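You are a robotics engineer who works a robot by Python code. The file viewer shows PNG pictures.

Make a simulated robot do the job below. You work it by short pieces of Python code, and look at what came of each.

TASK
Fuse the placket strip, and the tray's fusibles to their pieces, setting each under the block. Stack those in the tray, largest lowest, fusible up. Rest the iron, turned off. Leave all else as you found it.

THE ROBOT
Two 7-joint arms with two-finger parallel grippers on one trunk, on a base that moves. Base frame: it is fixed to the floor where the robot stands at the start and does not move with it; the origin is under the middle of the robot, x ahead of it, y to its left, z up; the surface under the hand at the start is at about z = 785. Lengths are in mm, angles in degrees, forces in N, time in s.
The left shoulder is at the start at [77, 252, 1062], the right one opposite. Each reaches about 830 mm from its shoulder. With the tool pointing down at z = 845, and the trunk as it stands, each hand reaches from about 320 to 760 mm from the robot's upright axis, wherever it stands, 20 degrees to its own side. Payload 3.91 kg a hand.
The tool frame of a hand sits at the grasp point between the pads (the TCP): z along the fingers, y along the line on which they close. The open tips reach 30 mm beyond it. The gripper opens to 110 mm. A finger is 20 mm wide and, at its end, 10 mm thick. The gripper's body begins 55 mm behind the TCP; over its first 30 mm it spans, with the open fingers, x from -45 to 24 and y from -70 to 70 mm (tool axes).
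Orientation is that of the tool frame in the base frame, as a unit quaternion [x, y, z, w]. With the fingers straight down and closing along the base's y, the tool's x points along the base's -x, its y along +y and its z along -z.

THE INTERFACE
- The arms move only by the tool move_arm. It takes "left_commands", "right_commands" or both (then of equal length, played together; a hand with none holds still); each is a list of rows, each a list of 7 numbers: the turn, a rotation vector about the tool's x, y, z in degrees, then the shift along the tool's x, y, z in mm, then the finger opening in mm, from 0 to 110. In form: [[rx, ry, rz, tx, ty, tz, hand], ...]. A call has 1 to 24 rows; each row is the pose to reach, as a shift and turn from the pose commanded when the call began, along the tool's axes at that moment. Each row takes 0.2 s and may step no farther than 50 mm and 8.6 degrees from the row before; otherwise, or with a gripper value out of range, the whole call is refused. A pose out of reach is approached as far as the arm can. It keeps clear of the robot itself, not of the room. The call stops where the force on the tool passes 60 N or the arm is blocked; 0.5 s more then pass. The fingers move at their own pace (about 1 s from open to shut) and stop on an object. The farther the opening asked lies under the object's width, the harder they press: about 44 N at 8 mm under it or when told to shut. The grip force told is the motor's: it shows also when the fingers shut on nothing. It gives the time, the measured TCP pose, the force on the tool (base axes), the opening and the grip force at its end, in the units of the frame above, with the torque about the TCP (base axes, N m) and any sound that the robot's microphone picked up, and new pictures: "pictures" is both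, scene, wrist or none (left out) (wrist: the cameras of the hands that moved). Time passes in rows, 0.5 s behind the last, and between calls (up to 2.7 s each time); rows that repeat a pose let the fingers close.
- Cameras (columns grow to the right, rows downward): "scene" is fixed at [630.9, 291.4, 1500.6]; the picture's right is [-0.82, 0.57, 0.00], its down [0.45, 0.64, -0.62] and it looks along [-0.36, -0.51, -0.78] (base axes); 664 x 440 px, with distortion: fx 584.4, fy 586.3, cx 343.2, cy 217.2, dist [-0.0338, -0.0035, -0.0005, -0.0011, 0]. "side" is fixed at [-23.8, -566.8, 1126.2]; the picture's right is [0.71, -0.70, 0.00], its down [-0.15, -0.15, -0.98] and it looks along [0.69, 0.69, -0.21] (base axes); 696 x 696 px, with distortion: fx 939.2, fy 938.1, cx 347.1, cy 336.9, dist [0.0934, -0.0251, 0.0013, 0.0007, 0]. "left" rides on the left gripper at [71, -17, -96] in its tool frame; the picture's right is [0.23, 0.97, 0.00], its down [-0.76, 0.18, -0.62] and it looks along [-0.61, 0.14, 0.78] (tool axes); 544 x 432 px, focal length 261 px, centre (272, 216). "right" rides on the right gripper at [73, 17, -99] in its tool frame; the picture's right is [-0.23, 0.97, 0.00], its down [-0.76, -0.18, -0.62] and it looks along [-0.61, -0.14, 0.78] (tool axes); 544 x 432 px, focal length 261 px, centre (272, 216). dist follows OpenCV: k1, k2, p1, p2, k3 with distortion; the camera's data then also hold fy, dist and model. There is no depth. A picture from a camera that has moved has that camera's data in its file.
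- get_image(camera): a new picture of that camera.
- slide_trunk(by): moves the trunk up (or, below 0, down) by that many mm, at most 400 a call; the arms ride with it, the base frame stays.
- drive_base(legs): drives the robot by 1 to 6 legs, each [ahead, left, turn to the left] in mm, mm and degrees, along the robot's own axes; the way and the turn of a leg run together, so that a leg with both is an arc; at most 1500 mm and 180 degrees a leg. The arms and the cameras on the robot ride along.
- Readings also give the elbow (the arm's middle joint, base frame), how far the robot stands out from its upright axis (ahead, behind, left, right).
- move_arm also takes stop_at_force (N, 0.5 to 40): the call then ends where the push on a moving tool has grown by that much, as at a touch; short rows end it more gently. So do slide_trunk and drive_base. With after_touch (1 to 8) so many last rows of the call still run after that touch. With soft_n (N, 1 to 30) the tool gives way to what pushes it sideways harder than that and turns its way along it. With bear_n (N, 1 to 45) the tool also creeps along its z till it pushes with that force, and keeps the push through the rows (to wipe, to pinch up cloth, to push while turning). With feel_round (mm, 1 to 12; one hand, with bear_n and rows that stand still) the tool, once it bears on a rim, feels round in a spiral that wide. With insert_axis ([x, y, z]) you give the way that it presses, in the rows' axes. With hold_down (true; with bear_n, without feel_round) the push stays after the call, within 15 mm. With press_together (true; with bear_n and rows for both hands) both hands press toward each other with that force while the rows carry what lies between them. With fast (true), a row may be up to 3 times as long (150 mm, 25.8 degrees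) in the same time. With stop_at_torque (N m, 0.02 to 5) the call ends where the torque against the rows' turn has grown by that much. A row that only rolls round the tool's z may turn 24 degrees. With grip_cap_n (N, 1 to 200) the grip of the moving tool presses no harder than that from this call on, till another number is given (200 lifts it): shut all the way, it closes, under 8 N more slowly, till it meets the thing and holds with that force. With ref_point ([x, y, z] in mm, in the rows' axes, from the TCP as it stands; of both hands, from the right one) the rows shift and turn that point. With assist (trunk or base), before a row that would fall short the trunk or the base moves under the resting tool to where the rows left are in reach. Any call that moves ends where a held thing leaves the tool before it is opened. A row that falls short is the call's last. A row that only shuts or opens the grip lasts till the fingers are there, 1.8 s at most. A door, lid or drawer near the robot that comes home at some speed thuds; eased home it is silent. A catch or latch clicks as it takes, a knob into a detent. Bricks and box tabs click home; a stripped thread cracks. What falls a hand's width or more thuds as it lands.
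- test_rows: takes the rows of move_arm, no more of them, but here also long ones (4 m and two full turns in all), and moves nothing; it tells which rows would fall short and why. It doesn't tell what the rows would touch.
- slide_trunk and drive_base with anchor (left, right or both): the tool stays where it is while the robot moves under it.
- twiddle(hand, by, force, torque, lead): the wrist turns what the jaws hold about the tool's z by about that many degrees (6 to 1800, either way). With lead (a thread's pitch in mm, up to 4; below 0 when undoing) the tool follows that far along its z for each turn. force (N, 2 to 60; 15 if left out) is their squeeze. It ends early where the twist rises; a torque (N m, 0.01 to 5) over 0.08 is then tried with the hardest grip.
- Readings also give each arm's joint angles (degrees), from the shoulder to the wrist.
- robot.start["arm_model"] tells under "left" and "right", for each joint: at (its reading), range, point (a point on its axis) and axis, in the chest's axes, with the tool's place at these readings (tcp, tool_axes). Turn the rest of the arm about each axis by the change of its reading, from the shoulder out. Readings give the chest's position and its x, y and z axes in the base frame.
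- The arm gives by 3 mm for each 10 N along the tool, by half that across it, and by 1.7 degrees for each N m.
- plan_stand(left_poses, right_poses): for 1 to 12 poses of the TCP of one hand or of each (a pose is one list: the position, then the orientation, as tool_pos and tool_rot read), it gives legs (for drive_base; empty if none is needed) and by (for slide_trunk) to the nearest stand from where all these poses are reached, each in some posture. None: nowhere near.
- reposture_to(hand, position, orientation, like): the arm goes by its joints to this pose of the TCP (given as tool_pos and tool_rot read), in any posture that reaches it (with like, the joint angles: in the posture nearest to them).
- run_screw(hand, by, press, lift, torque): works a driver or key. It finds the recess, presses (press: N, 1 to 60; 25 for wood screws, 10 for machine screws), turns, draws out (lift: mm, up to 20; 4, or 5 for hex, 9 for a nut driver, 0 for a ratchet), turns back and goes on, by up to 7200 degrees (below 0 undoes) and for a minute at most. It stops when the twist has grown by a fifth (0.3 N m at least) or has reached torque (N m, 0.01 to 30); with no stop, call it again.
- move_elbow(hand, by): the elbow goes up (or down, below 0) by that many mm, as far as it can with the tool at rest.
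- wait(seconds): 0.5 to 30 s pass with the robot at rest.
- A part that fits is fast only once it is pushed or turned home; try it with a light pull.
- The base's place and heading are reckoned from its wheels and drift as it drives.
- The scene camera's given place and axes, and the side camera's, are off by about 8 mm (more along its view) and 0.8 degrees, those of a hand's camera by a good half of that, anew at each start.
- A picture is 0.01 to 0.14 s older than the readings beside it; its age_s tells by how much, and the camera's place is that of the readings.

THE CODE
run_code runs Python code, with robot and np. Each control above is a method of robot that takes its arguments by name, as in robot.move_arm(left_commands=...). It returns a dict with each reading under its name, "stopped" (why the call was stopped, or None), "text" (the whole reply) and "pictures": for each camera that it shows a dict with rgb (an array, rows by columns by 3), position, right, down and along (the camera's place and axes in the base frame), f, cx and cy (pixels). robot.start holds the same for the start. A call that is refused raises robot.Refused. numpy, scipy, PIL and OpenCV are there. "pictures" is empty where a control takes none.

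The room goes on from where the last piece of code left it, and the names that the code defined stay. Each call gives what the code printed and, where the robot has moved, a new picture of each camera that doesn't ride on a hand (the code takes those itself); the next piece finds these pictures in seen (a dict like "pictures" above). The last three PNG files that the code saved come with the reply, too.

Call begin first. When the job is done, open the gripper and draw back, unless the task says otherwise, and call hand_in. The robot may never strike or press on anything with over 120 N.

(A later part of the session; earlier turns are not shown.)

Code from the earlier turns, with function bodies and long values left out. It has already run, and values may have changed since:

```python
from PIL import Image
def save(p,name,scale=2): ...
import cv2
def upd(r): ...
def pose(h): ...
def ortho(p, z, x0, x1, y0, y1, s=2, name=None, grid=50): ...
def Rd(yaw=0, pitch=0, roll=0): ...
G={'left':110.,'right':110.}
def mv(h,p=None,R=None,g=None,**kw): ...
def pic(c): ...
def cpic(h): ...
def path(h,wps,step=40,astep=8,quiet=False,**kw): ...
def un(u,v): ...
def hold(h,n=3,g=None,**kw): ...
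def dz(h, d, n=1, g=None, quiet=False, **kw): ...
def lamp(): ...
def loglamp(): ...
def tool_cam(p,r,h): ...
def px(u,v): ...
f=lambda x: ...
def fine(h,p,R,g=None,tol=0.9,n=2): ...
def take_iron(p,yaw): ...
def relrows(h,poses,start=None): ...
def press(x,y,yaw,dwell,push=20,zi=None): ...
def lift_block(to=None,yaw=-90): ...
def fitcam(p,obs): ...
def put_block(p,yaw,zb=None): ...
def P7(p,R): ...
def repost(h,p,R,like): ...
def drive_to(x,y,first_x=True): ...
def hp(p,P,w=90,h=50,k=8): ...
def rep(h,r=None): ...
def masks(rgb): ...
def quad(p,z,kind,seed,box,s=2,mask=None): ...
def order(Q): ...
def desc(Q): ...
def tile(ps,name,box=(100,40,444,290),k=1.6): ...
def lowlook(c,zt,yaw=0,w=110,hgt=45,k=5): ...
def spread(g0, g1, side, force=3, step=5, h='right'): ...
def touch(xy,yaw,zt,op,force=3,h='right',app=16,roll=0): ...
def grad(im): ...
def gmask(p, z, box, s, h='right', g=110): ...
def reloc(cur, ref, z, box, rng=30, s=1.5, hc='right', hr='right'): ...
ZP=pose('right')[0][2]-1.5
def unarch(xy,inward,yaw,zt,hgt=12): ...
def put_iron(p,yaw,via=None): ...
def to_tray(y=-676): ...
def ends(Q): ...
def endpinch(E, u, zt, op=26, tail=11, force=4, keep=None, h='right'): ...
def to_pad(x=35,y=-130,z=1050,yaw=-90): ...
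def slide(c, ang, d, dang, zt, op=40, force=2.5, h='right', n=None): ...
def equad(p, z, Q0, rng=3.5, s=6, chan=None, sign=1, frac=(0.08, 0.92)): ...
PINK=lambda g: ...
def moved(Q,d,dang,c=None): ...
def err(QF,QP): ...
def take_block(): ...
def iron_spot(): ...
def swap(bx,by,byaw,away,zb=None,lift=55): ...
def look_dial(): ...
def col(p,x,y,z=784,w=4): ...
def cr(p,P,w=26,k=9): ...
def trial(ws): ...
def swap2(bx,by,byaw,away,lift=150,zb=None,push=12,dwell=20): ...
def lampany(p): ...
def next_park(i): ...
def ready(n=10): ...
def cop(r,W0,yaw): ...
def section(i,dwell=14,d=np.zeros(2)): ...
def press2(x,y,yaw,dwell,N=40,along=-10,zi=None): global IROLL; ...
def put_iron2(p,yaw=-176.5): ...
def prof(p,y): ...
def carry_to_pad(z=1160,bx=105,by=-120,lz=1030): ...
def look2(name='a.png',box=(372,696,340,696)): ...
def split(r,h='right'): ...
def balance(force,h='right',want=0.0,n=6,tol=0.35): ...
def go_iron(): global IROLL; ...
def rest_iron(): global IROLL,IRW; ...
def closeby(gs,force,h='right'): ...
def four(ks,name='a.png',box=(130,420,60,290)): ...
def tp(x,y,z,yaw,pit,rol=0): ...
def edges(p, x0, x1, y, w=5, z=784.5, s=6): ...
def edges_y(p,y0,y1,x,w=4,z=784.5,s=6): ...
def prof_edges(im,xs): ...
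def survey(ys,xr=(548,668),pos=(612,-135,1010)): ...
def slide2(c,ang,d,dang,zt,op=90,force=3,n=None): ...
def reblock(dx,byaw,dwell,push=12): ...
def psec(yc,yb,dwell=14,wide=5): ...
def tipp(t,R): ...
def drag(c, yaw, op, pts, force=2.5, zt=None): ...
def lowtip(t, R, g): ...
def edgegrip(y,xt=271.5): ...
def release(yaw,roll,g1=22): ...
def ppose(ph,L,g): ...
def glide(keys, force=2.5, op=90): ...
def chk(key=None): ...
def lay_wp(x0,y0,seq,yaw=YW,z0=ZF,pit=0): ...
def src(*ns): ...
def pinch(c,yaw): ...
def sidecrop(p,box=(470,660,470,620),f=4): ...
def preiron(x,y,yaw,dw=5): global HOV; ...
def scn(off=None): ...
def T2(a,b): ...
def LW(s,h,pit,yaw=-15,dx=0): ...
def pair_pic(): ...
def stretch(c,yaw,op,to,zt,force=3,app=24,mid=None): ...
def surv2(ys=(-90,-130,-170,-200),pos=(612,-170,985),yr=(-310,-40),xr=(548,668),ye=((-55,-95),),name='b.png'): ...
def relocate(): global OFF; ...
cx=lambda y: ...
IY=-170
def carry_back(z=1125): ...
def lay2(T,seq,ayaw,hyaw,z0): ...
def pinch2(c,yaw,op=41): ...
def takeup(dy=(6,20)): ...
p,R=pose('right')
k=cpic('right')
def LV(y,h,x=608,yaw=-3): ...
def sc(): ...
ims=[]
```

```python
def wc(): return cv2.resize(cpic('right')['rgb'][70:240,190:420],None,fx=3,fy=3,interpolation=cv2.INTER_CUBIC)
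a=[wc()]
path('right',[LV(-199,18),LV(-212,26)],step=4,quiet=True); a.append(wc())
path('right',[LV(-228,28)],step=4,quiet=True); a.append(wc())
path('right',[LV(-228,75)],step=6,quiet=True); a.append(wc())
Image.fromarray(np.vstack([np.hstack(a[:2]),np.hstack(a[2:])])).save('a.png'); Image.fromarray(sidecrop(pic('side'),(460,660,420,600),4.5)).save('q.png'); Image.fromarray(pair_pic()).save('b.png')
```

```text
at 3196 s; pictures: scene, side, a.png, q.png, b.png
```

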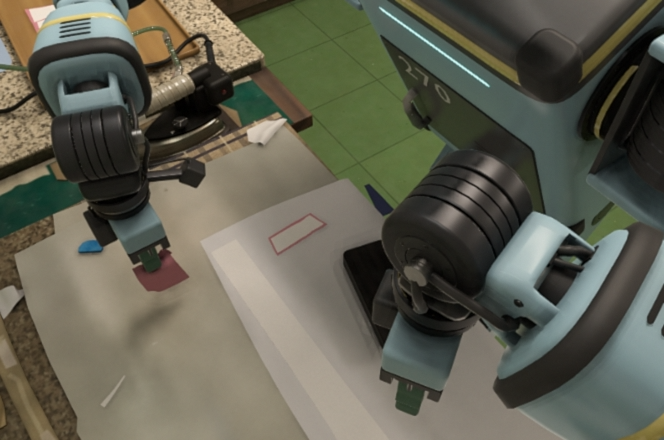

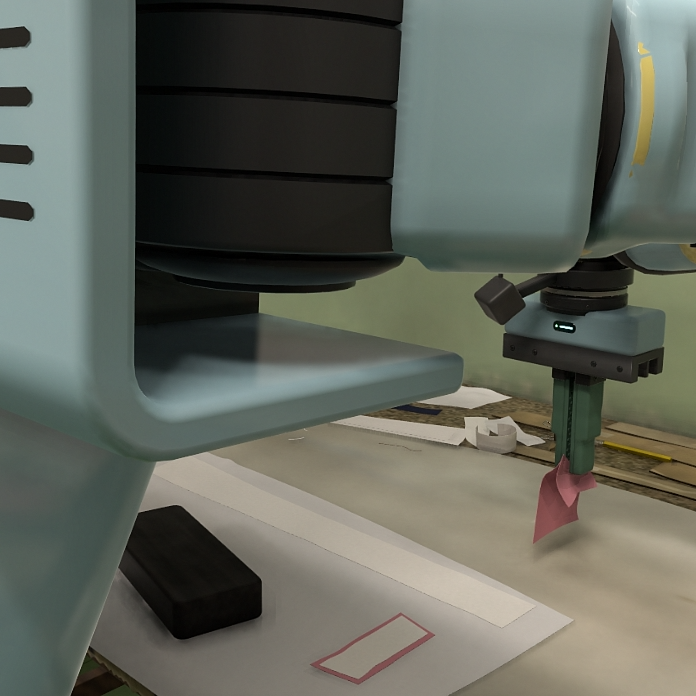

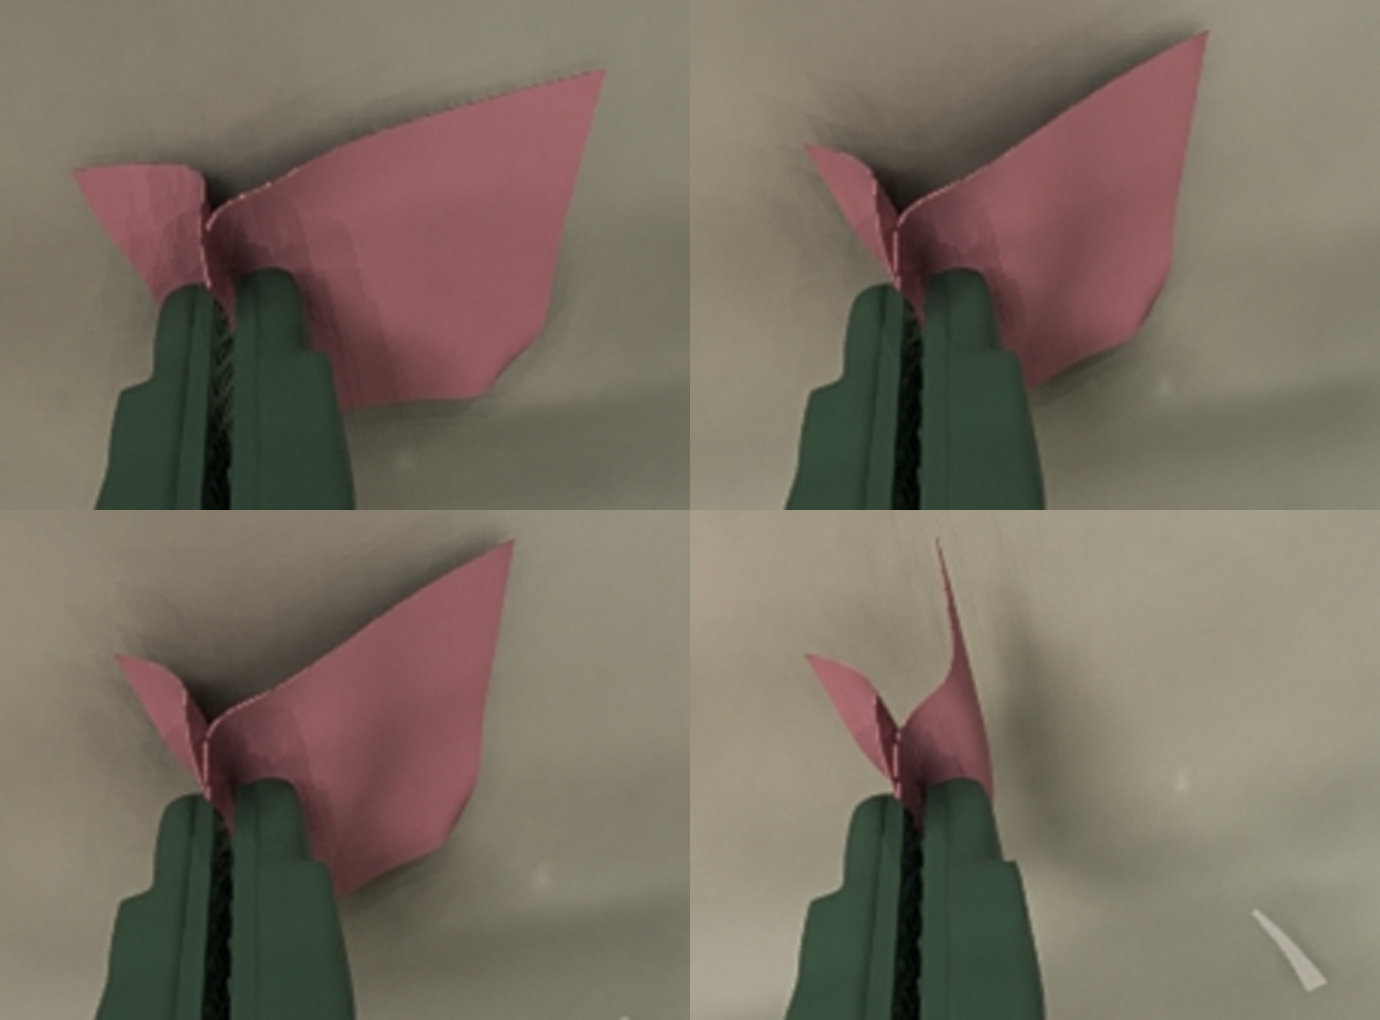

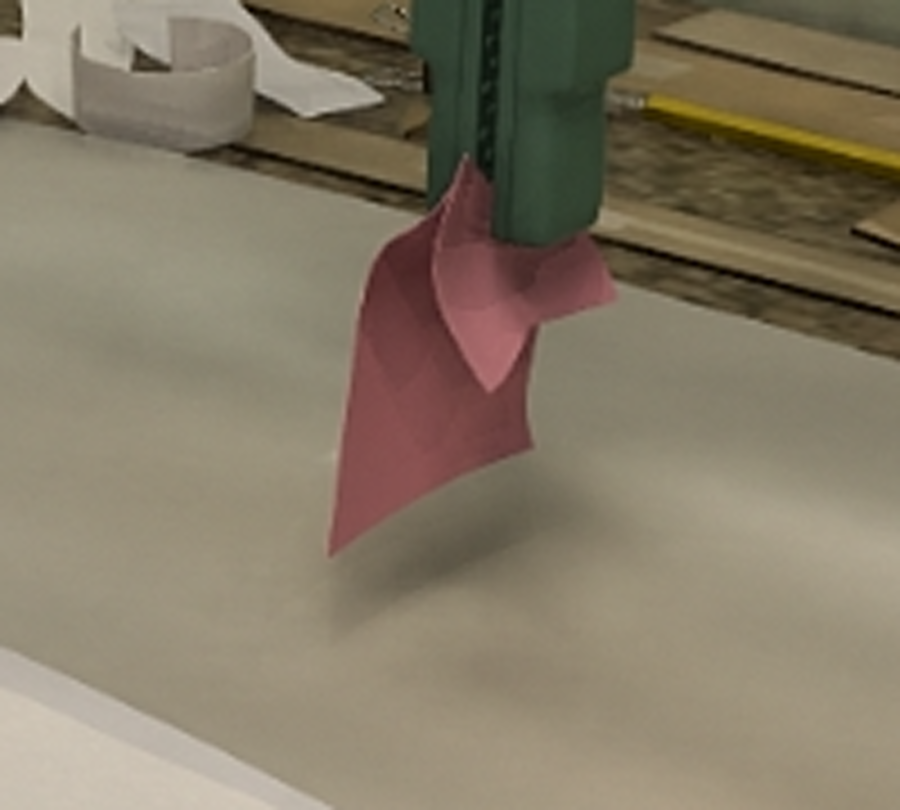

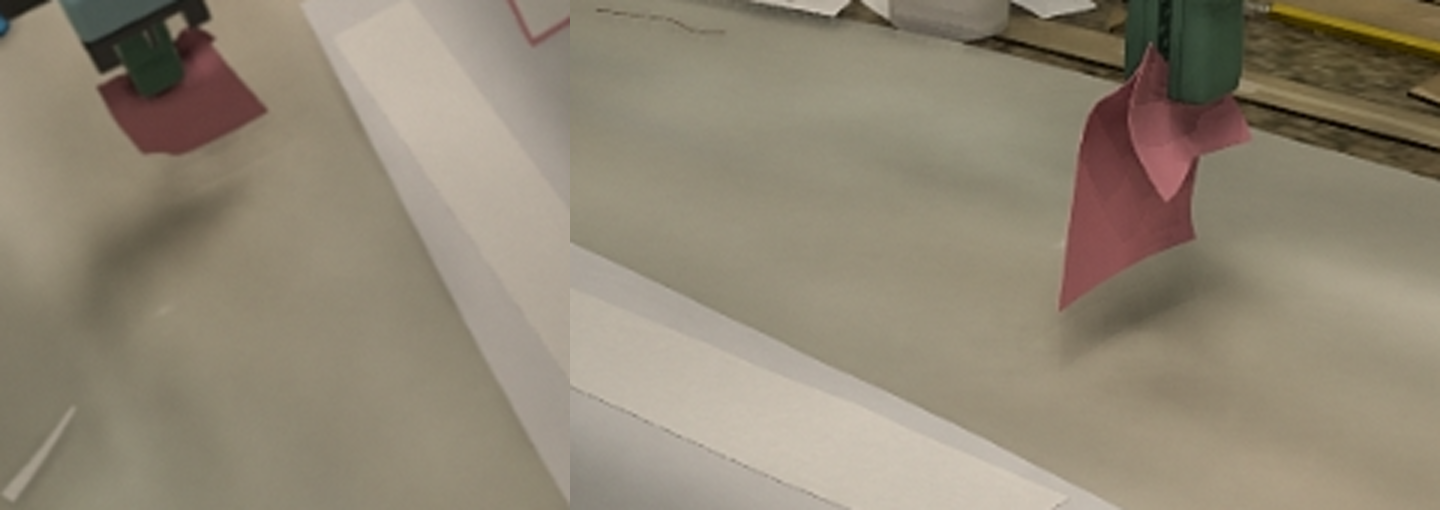

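```python
def LT(y,h,ro,x=608,yaw=-3): return tipp([x,y,785.5+h],Rd(yaw,0,ro))+(0,)
path('right',[LT(-120,85,25)],step=10,astep=4,quiet=True)
a=[]
for part in [[LT(-125,62,28),LT(-160,44,28),LT(-195,28,18)],[LT(-208,23,0)],[LT(-204,13,0),LT(-200,4.5,0)]]:
    path('right',part,step=4,astep=3,quiet=True); a.append(wc())
upd(robot.move_arm(right_commands=[[0,0,0,0,0,0,0]]*3,bear_n=3)); rep('right')
spread(2,20,-1,force=3.5,step=4); a.append(wc())
spread(20,36,-1,force=3.5,step=4); a.append(wc())
dz('right',4,2,quiet=True); dz('right',30,3,quiet=True); a.append(wc())
Image.fromarray(np.vstack([np.hstack(a[:2]),np.hstack(a[2:4]),np.hstack(a[4:])])).resize((1035,1148)).save('a.png')
mv('right',[612,-200,940],Rd(0),110,quiet=True); k=cpic('right'); ortho(k,785,555,660,-280,-110,s=6,name='b.png',grid=25); Image.fromarray(pair_pic()).save('c.png')
```

```text
t=3208.7 right pos=[ 608.2 -198.8  818.5] ypr=[-3.  -0.2 -0.1] F=[-0.8 -0.1  4. ] T=[-0.02, 0.01, -0.01] w=2.2 gf=10.1
t=3210.1 right pos=[ 606.6 -207.4  816.3] ypr=[-2.7 -0.   0.2] F=[-0.1  1.7  1.7] T=[0.02, -0.03, -0.01] w=19.6 gf=0.1
t=3211.3 right pos=[ 606.4 -215.9  816.2] ypr=[-2.9 -0.2  0.1] F=[-0.4  1.3  3.2] T=[-0.02, -0.01, -0.03] w=35.4 gf=0.1
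at 3214 s; pictures: scene, side, a.png, b.png, c.png
```

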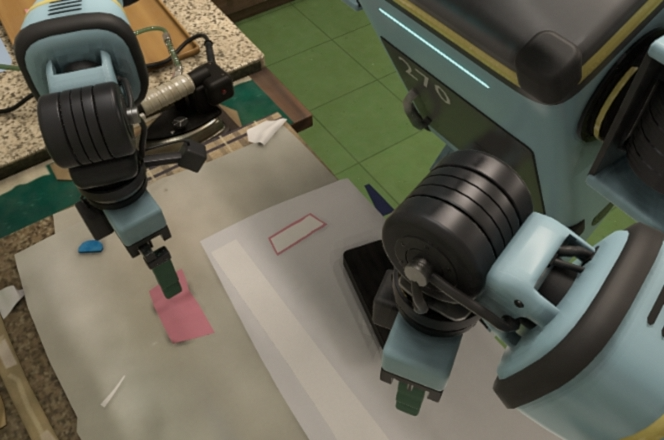

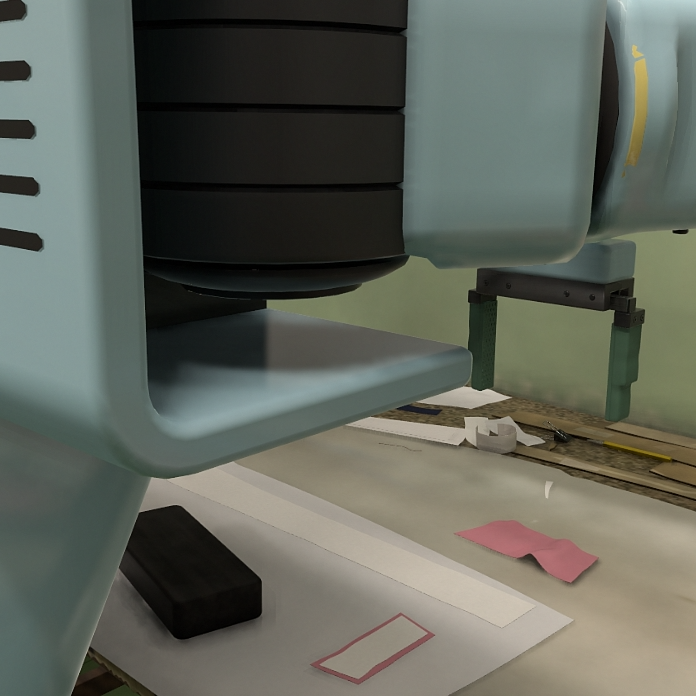

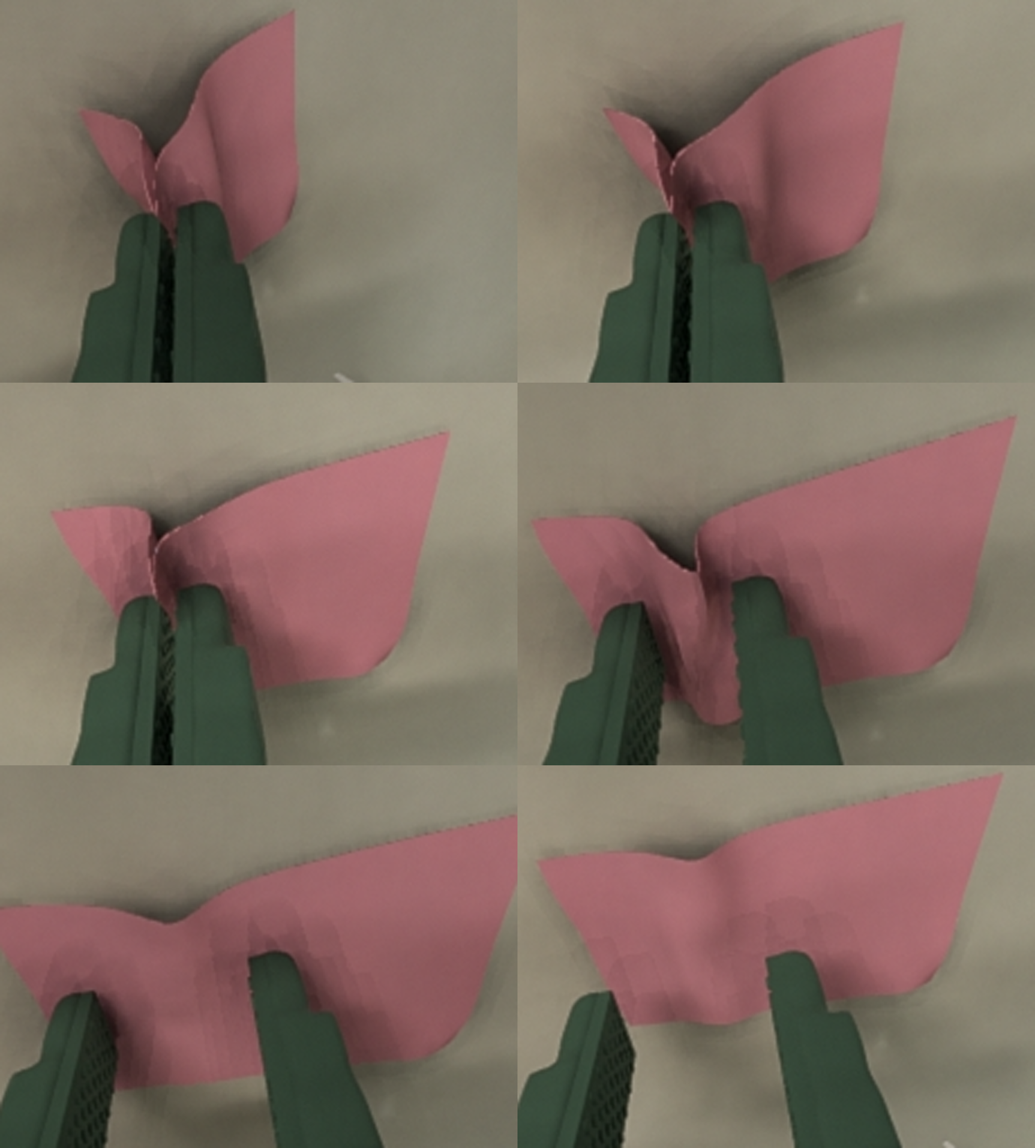

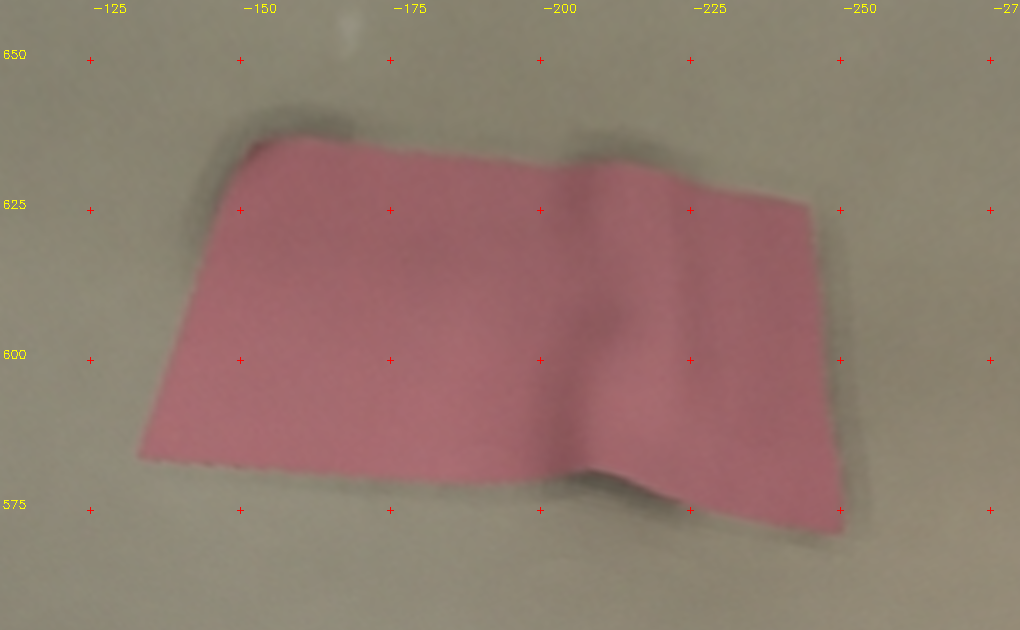

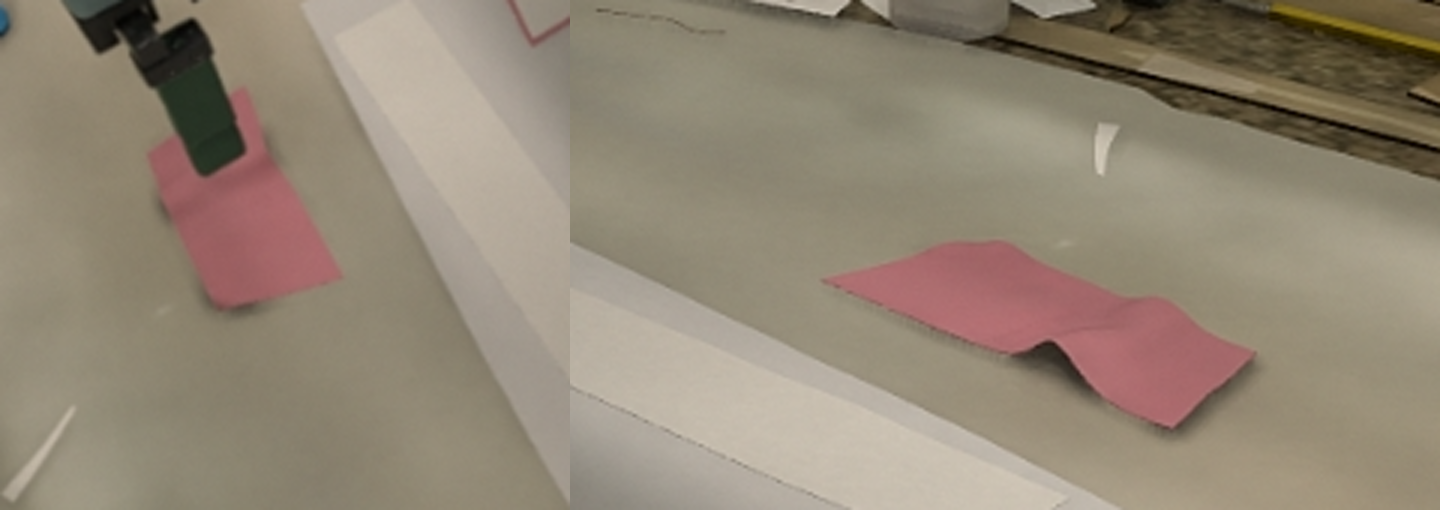

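```python
mv('right',[630,-158,ZP+50],Rd(-35),0,quiet=True); hold('right',2,0)
unarch((630,-157),(-0.6,-0.8),-35,ZP+0.6,hgt=9)
mv('right',[612,-200,940],Rd(0),110,quiet=True); k=cpic('right'); ortho(k,785,555,660,-280,-110,s=6,name='b.png',grid=25); Image.fromarray(pair_pic()).save('c.png')
```

```text
t=3216.0 right pos=[ 630.  -159.5  866.3] ypr=[-34.8  -0.2  -0.2] F=[-1.7 -0.3 -0.1] T=[0.03, -0.01, 0.02] w=0.0 gf=34.4
t=3219.4 right pos=[ 625.9 -163.7  816.7] ypr=[-35.4  -0.1   0.1] F=[-0.2  0.4  0.6] T=[-0.03, 0.01, 0.0] w=0.0 gf=34.2
at 3222 s; pictures: scene, side, b.png, c.png
```

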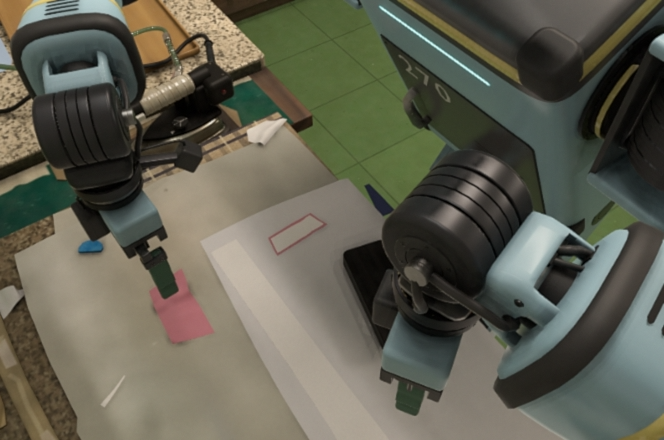

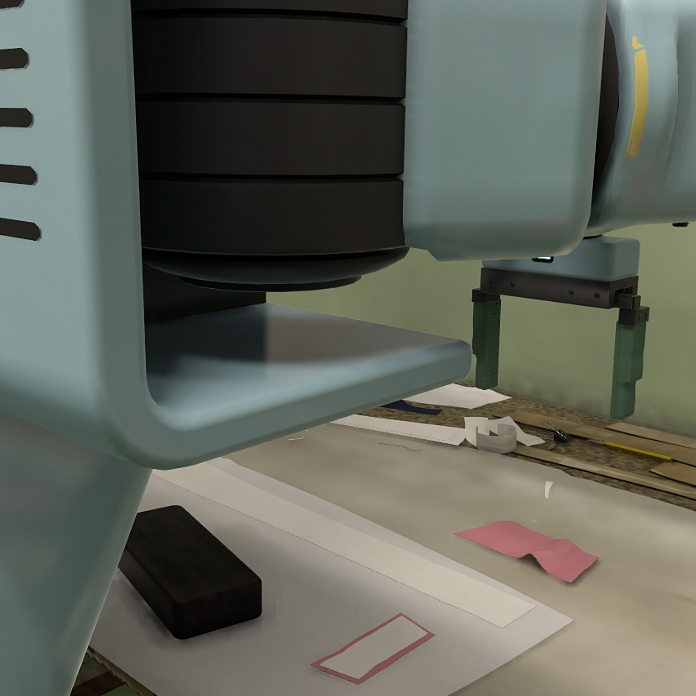

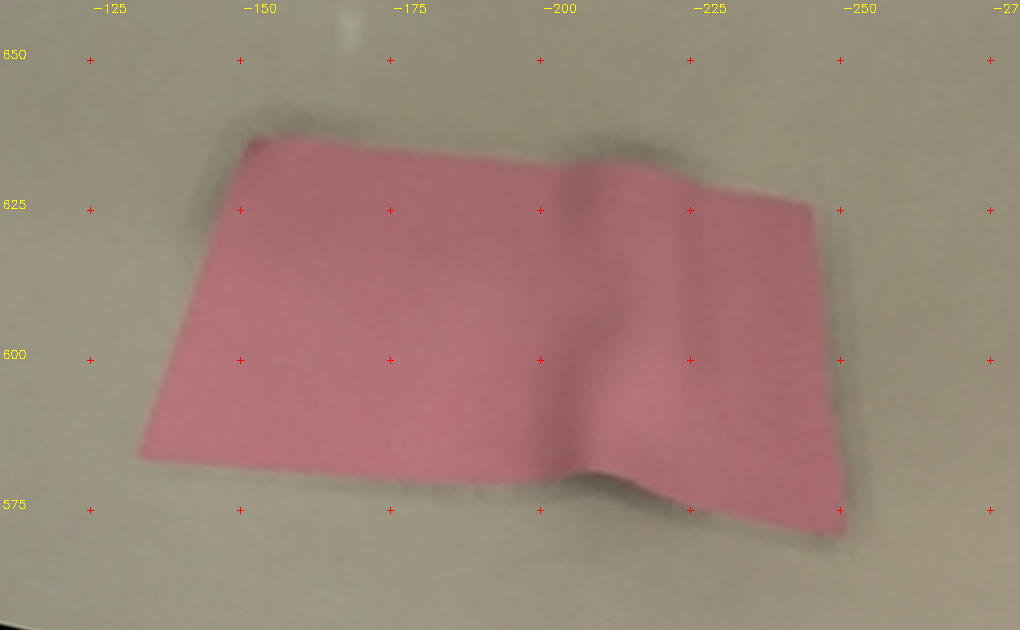

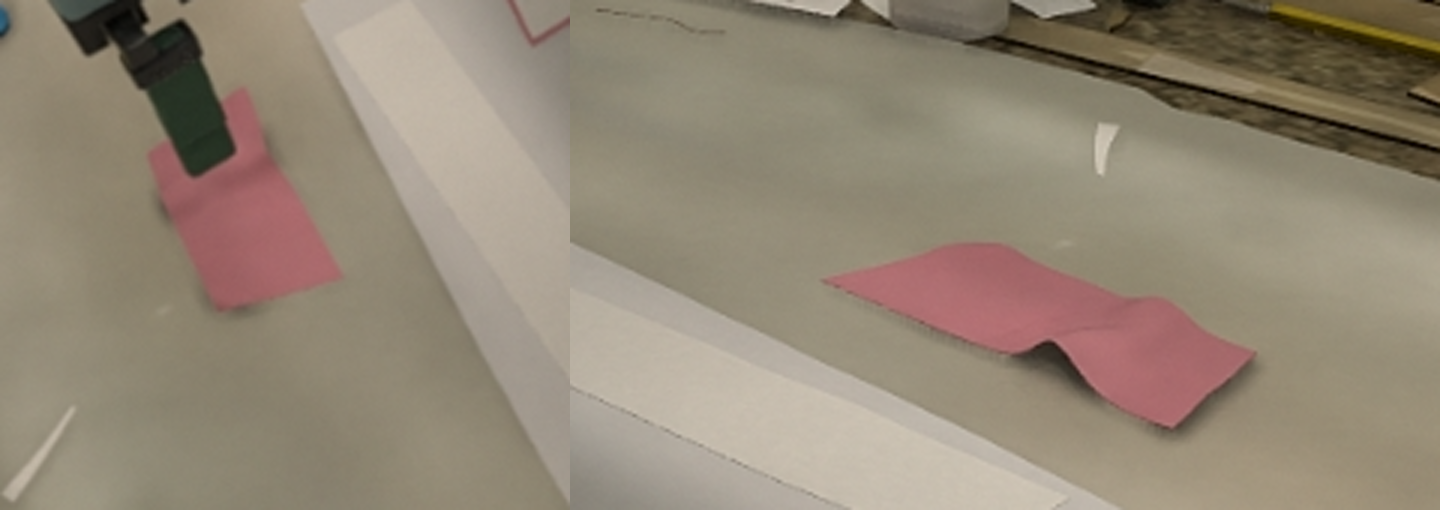

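```python
k=relocate()
ok=go_iron(); assert ok
preiron(617,-193,IY)
rest_iron()
path('right',[([430,-520,1000],Rd(-176.5),58),([500,-400,1010],Rd(-130),58),([560,-280,1010],Rd(-60),90),([612,-200,940],Rd(0),110)],quiet=True)
k=cpic('right'); ortho(k,785,555,660,-280,-110,s=6,name='b.png',grid=25); Image.fromarray(pair_pic()).save('c.png')
QP3=quad(k,784.5,'pink',(605,-195),(555,660,-280,-110)); print(QP3,desc(QP3))
```

```text
OFF (array([ 10. , -23.3]), 0.39417964220046997)
t=3233.9 right pos=[ 431.  -544.5  848.1] ypr=[-176.7    0.     0.2] F=[0.8 0.6 0. ] T=[0.0, 0.01, 0.01] w=58.1 gf=0.0
t=3234.7 right pos=[ 429.7 -543.6  847.8] ypr=[-176.7    0.1    0.1] F=[-0.7  2.7 -0.3] T=[0.02, 0.06, -0.03] w=31.1 gf=43.7
t=3236.9 right pos=[ 432.  -545.8  948.5] ypr=[-176.6   -0.2    0.1] F=[  0.8   0.1 -21.1] T=[0.04, -0.27, 0.21] w=31.1 gf=43.9
  cop [-33.  -4.] F [ 2.6 -0.2 23.9] T [-0.3  0.5 -0.1] z 898.4
  cop [-17.  -2.] F [ 0.7 -0.1 28. ] T [-0.1  0.4 -0. ] z 898.3
  end cop [-17.  -1.] F [ 0.6  0.  26.4]
t=3252.5 right pos=[ 617.6 -191.9  898.4] ypr=[-170.1    0.8   -0.1] F=[0.3 0.7 5.1] T=[-0.1, 0.2, -0.04] w=30.9 gf=43.8
contact 3247.7999999999997
t=3267.1 right pos=[ 429.5 -545.6  848.1] ypr=[-176.7    0.6   -0.2] F=[ 3.5 -1.  -1.3] T=[-0.28, 0.29, 0.08] w=31.3 gf=44.2
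t=3269.7 right pos=[ 428.2 -545.9  848.5] ypr=[-176.3   -0.1   -0.5] F=[ 0.1 -0.2 -0.1] T=[0.03, -0.01, 0.0] w=58.4 gf=0.0
[ 419.5 -522.3]
[[ 583.6 -131.1]
 [ 574.6 -251.3]
 [ 626.9 -244.3]
 [ 636.8 -149.9]] {'c': array([ 605.5, -194.1], dtype=float32), 'ang': -95.05, 'L': 120.5, 'l': 94.8, 'W': 53.1}
at 3277 s; pictures: scene, side, b.png, c.png
```

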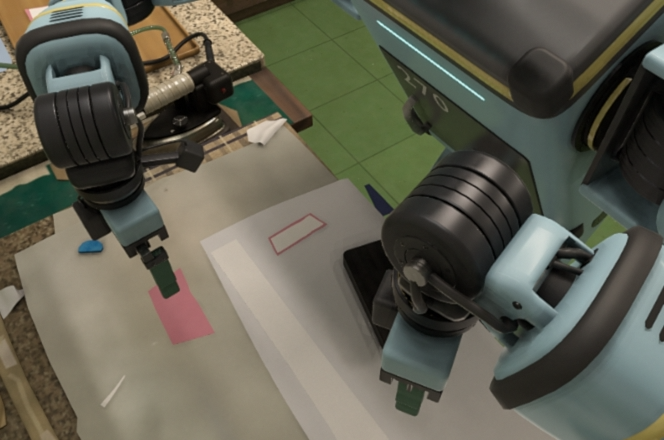

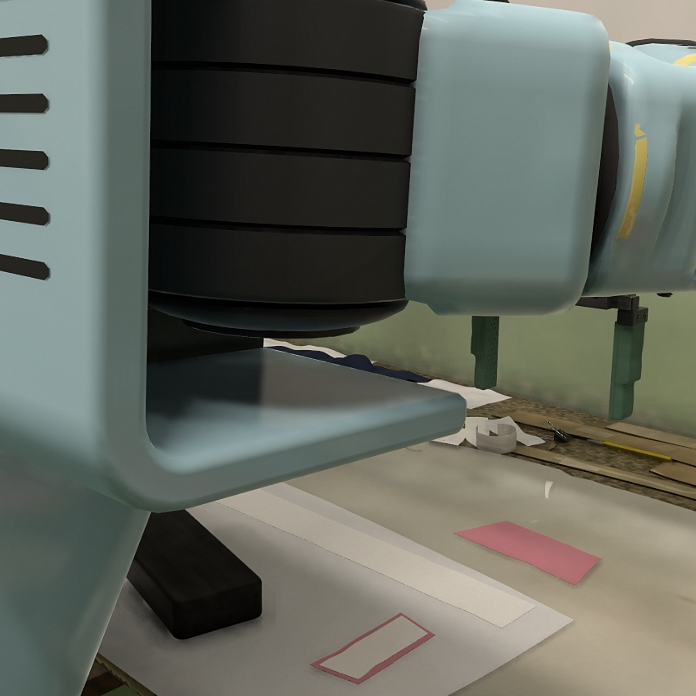

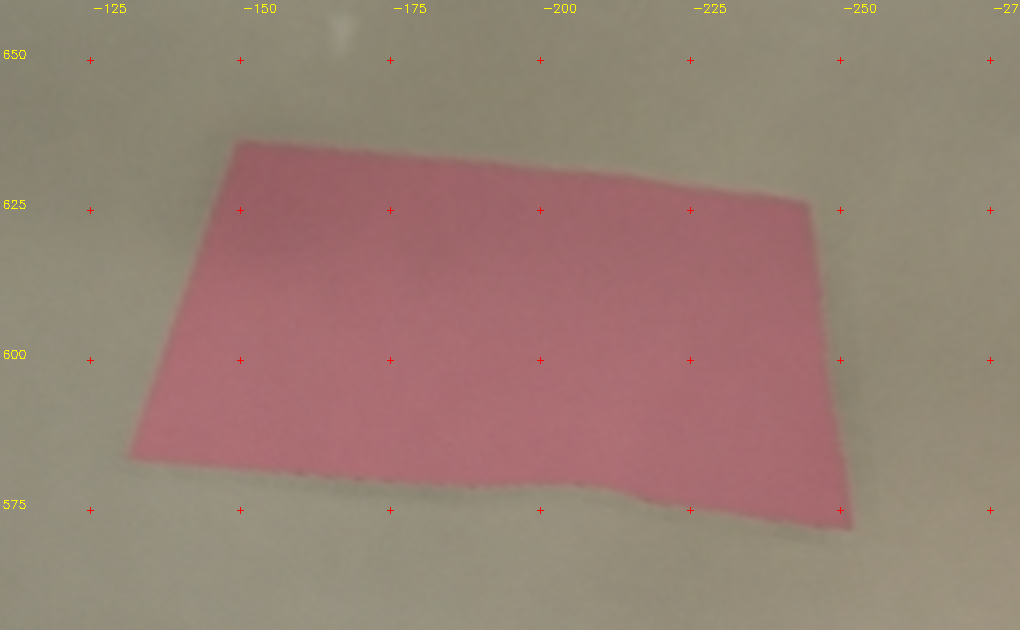

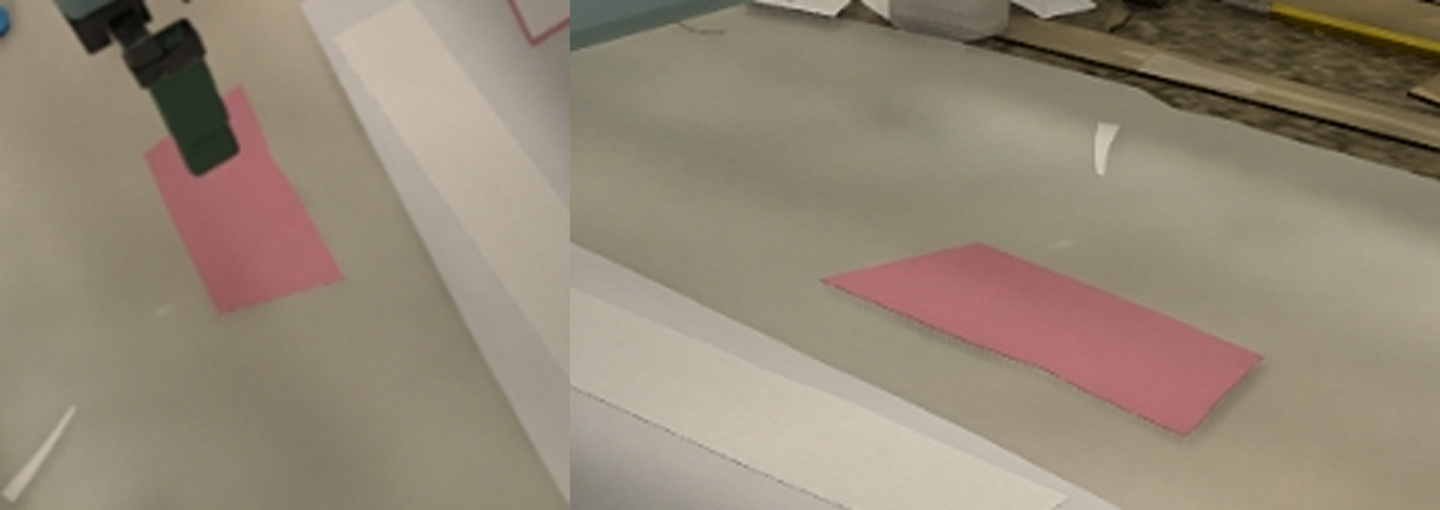

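```python
im=lowlook((582,-207),ZP,yaw=0,w=120,hgt=50,k=5); Image.fromarray(np.ascontiguousarray(im)).save('a.png')
mv('right',[615,-205,850],Rd(0),110,quiet=True); k=cpic('right'); ortho(k,784.5,560,640,-265,-125,s=8,name='b.png',grid=0)
```

```text
at 3281 s; pictures: scene, side, a.png, b.png
```

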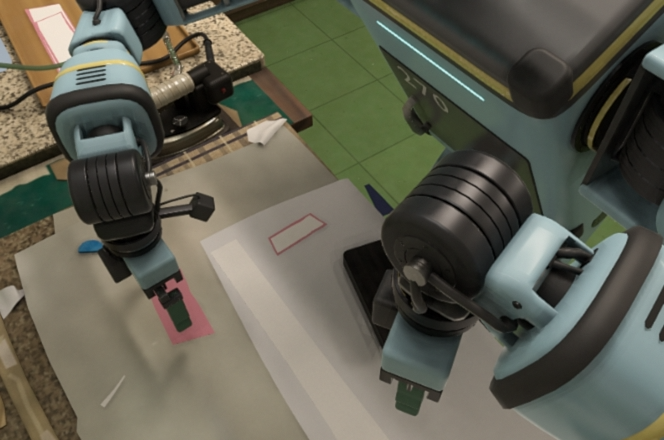

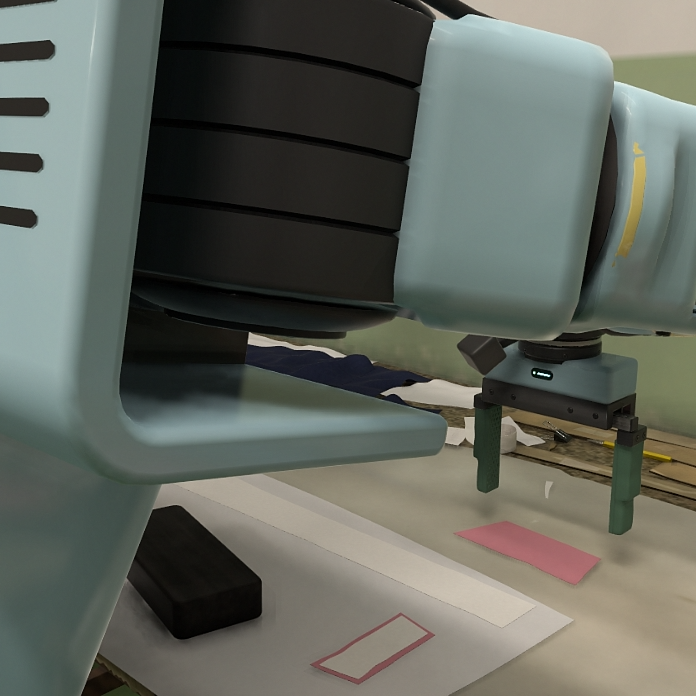

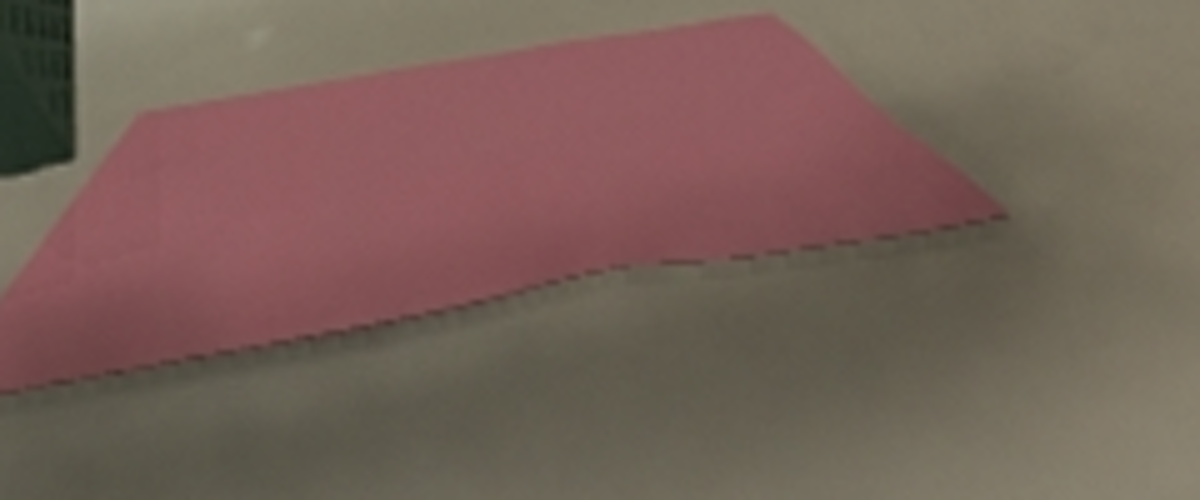

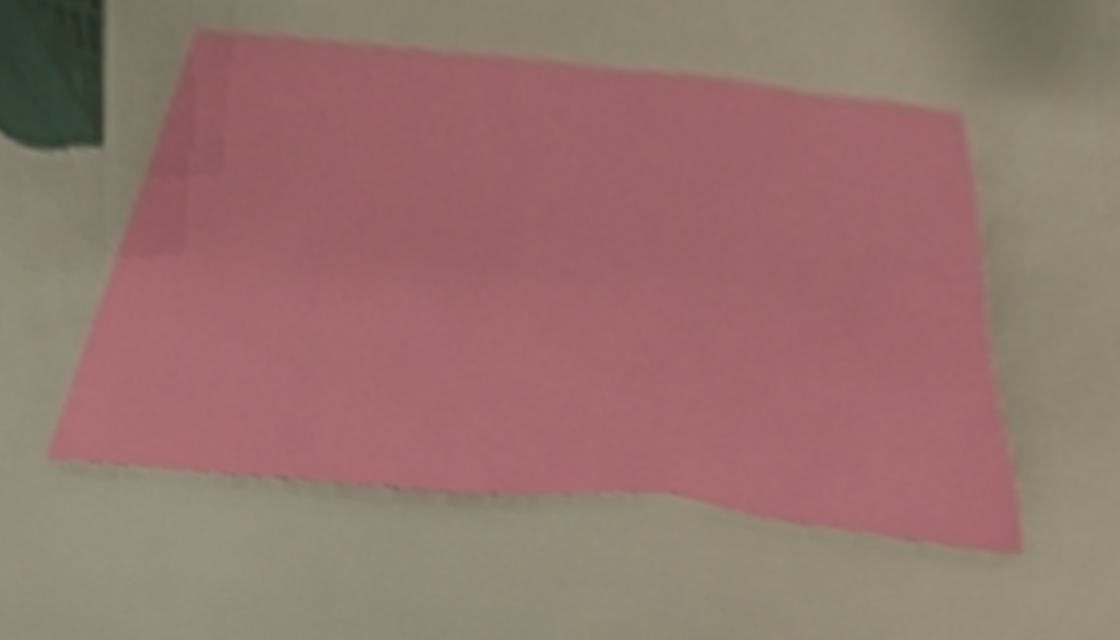

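```python
to_tray(-770)
mv('right',[460,-1140,980],Rd(0),110,quiet=True); k=cpic('right'); ortho(k,758,380,580,-1260,-1010,s=4,name='b.png',grid=25)
QF=quad(k,758,'white',(440,-1160),(395,485,-1235,-1085)); print(QF,desc(QF))
```

```text
base [-71.1, -757.8, -0.0] None
[[  421.4 -1093.9]
 [  412.6 -1209.6]
 [  459.3 -1201.4]
 [  466.5 -1109.3]] {'c': array([  440. , -1153.5], dtype=float32), 'ang': -94.39, 'L': 116.0, 'l': 92.4, 'W': 46.0}
at 3293 s; pictures: scene, side, b.png
```

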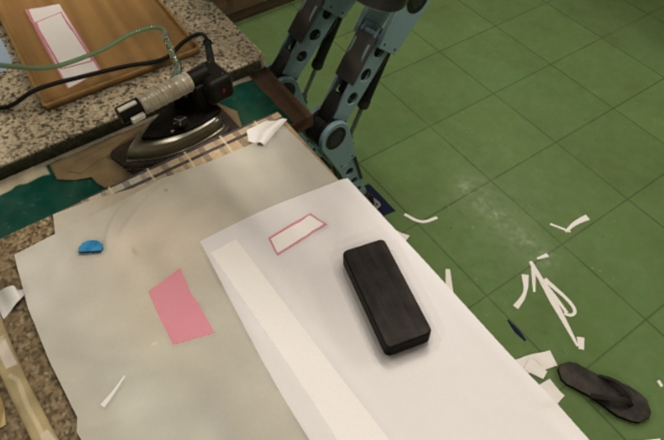

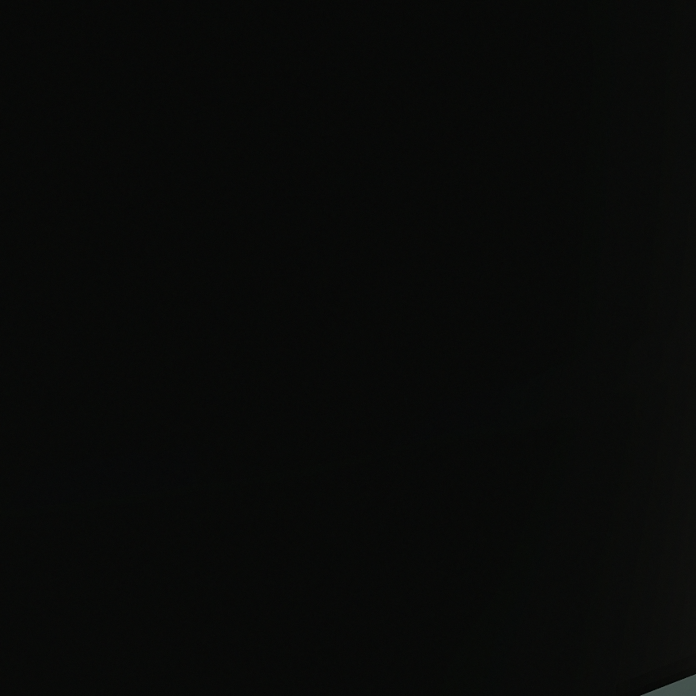

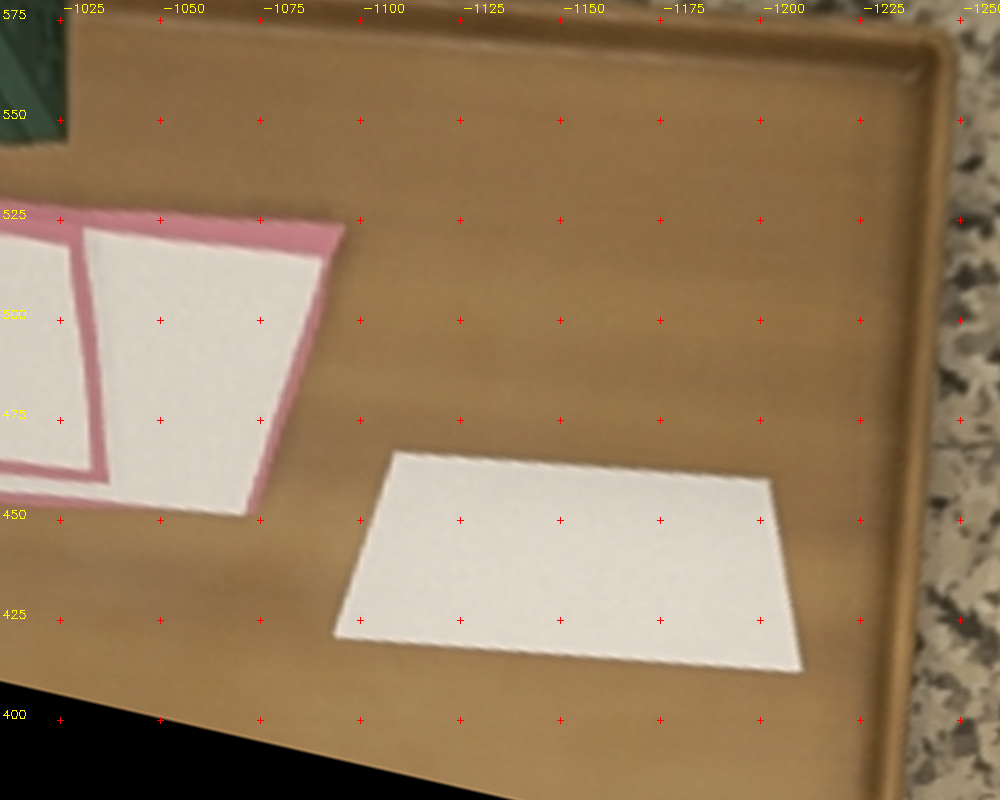

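```python
pinch2(np.array([438.7,-1171.0]),0.4,op=40)
```

```text
t=3294.7 right pos=[  439.2 -1169.2   858.9] ypr=[0.3 0.1 0.1] F=[-0.5  0.   0.2] T=[0.02, 0.0, 0.02] w=40.4 gf=0.0
t=3299.6 right pos=[  438.8 -1170.7   790.4] ypr=[ 0.5 -0.1  0. ] F=[-0.4 -0.6  4.8] T=[0.03, 0.01, 0.03] w=40.4 gf=0.1
split [0.5, 0.77, -1.27] t=3303.6 right pos=[  439.3 -1170.5   790.4] ypr=[ 0.5 -0.1 -0.2] F=[-0.1 -0.8  6. ] T=[0.1, -0.03, -0.01] w=40.3 gf=0.0
t=3305.2 right pos=[  439.1 -1170.9   790.4] ypr=[ 0.3  0.1 -0. ] F=[ 0.1 -0.5  3.6] T=[-0.01, 0.05, 0.01] w=27.5 gf=0.4
t=3306.4 right pos=[  439.  -1170.8   790.4] ypr=[ 0.3 -0.  -0.1] F=[-0.1  0.7  3.7] T=[0.05, 0.01, -0.01] w=19.1 gf=0.0
t=3307.6 right pos=[  438.7 -1170.9   790.4] ypr=[ 0.3  0.2 -0. ] F=[0.8 0.8 3.6] T=[0.05, 0.0, -0.02] w=13.6 gf=0.1
at 3308 s; pictures: scene, side, a.png
```

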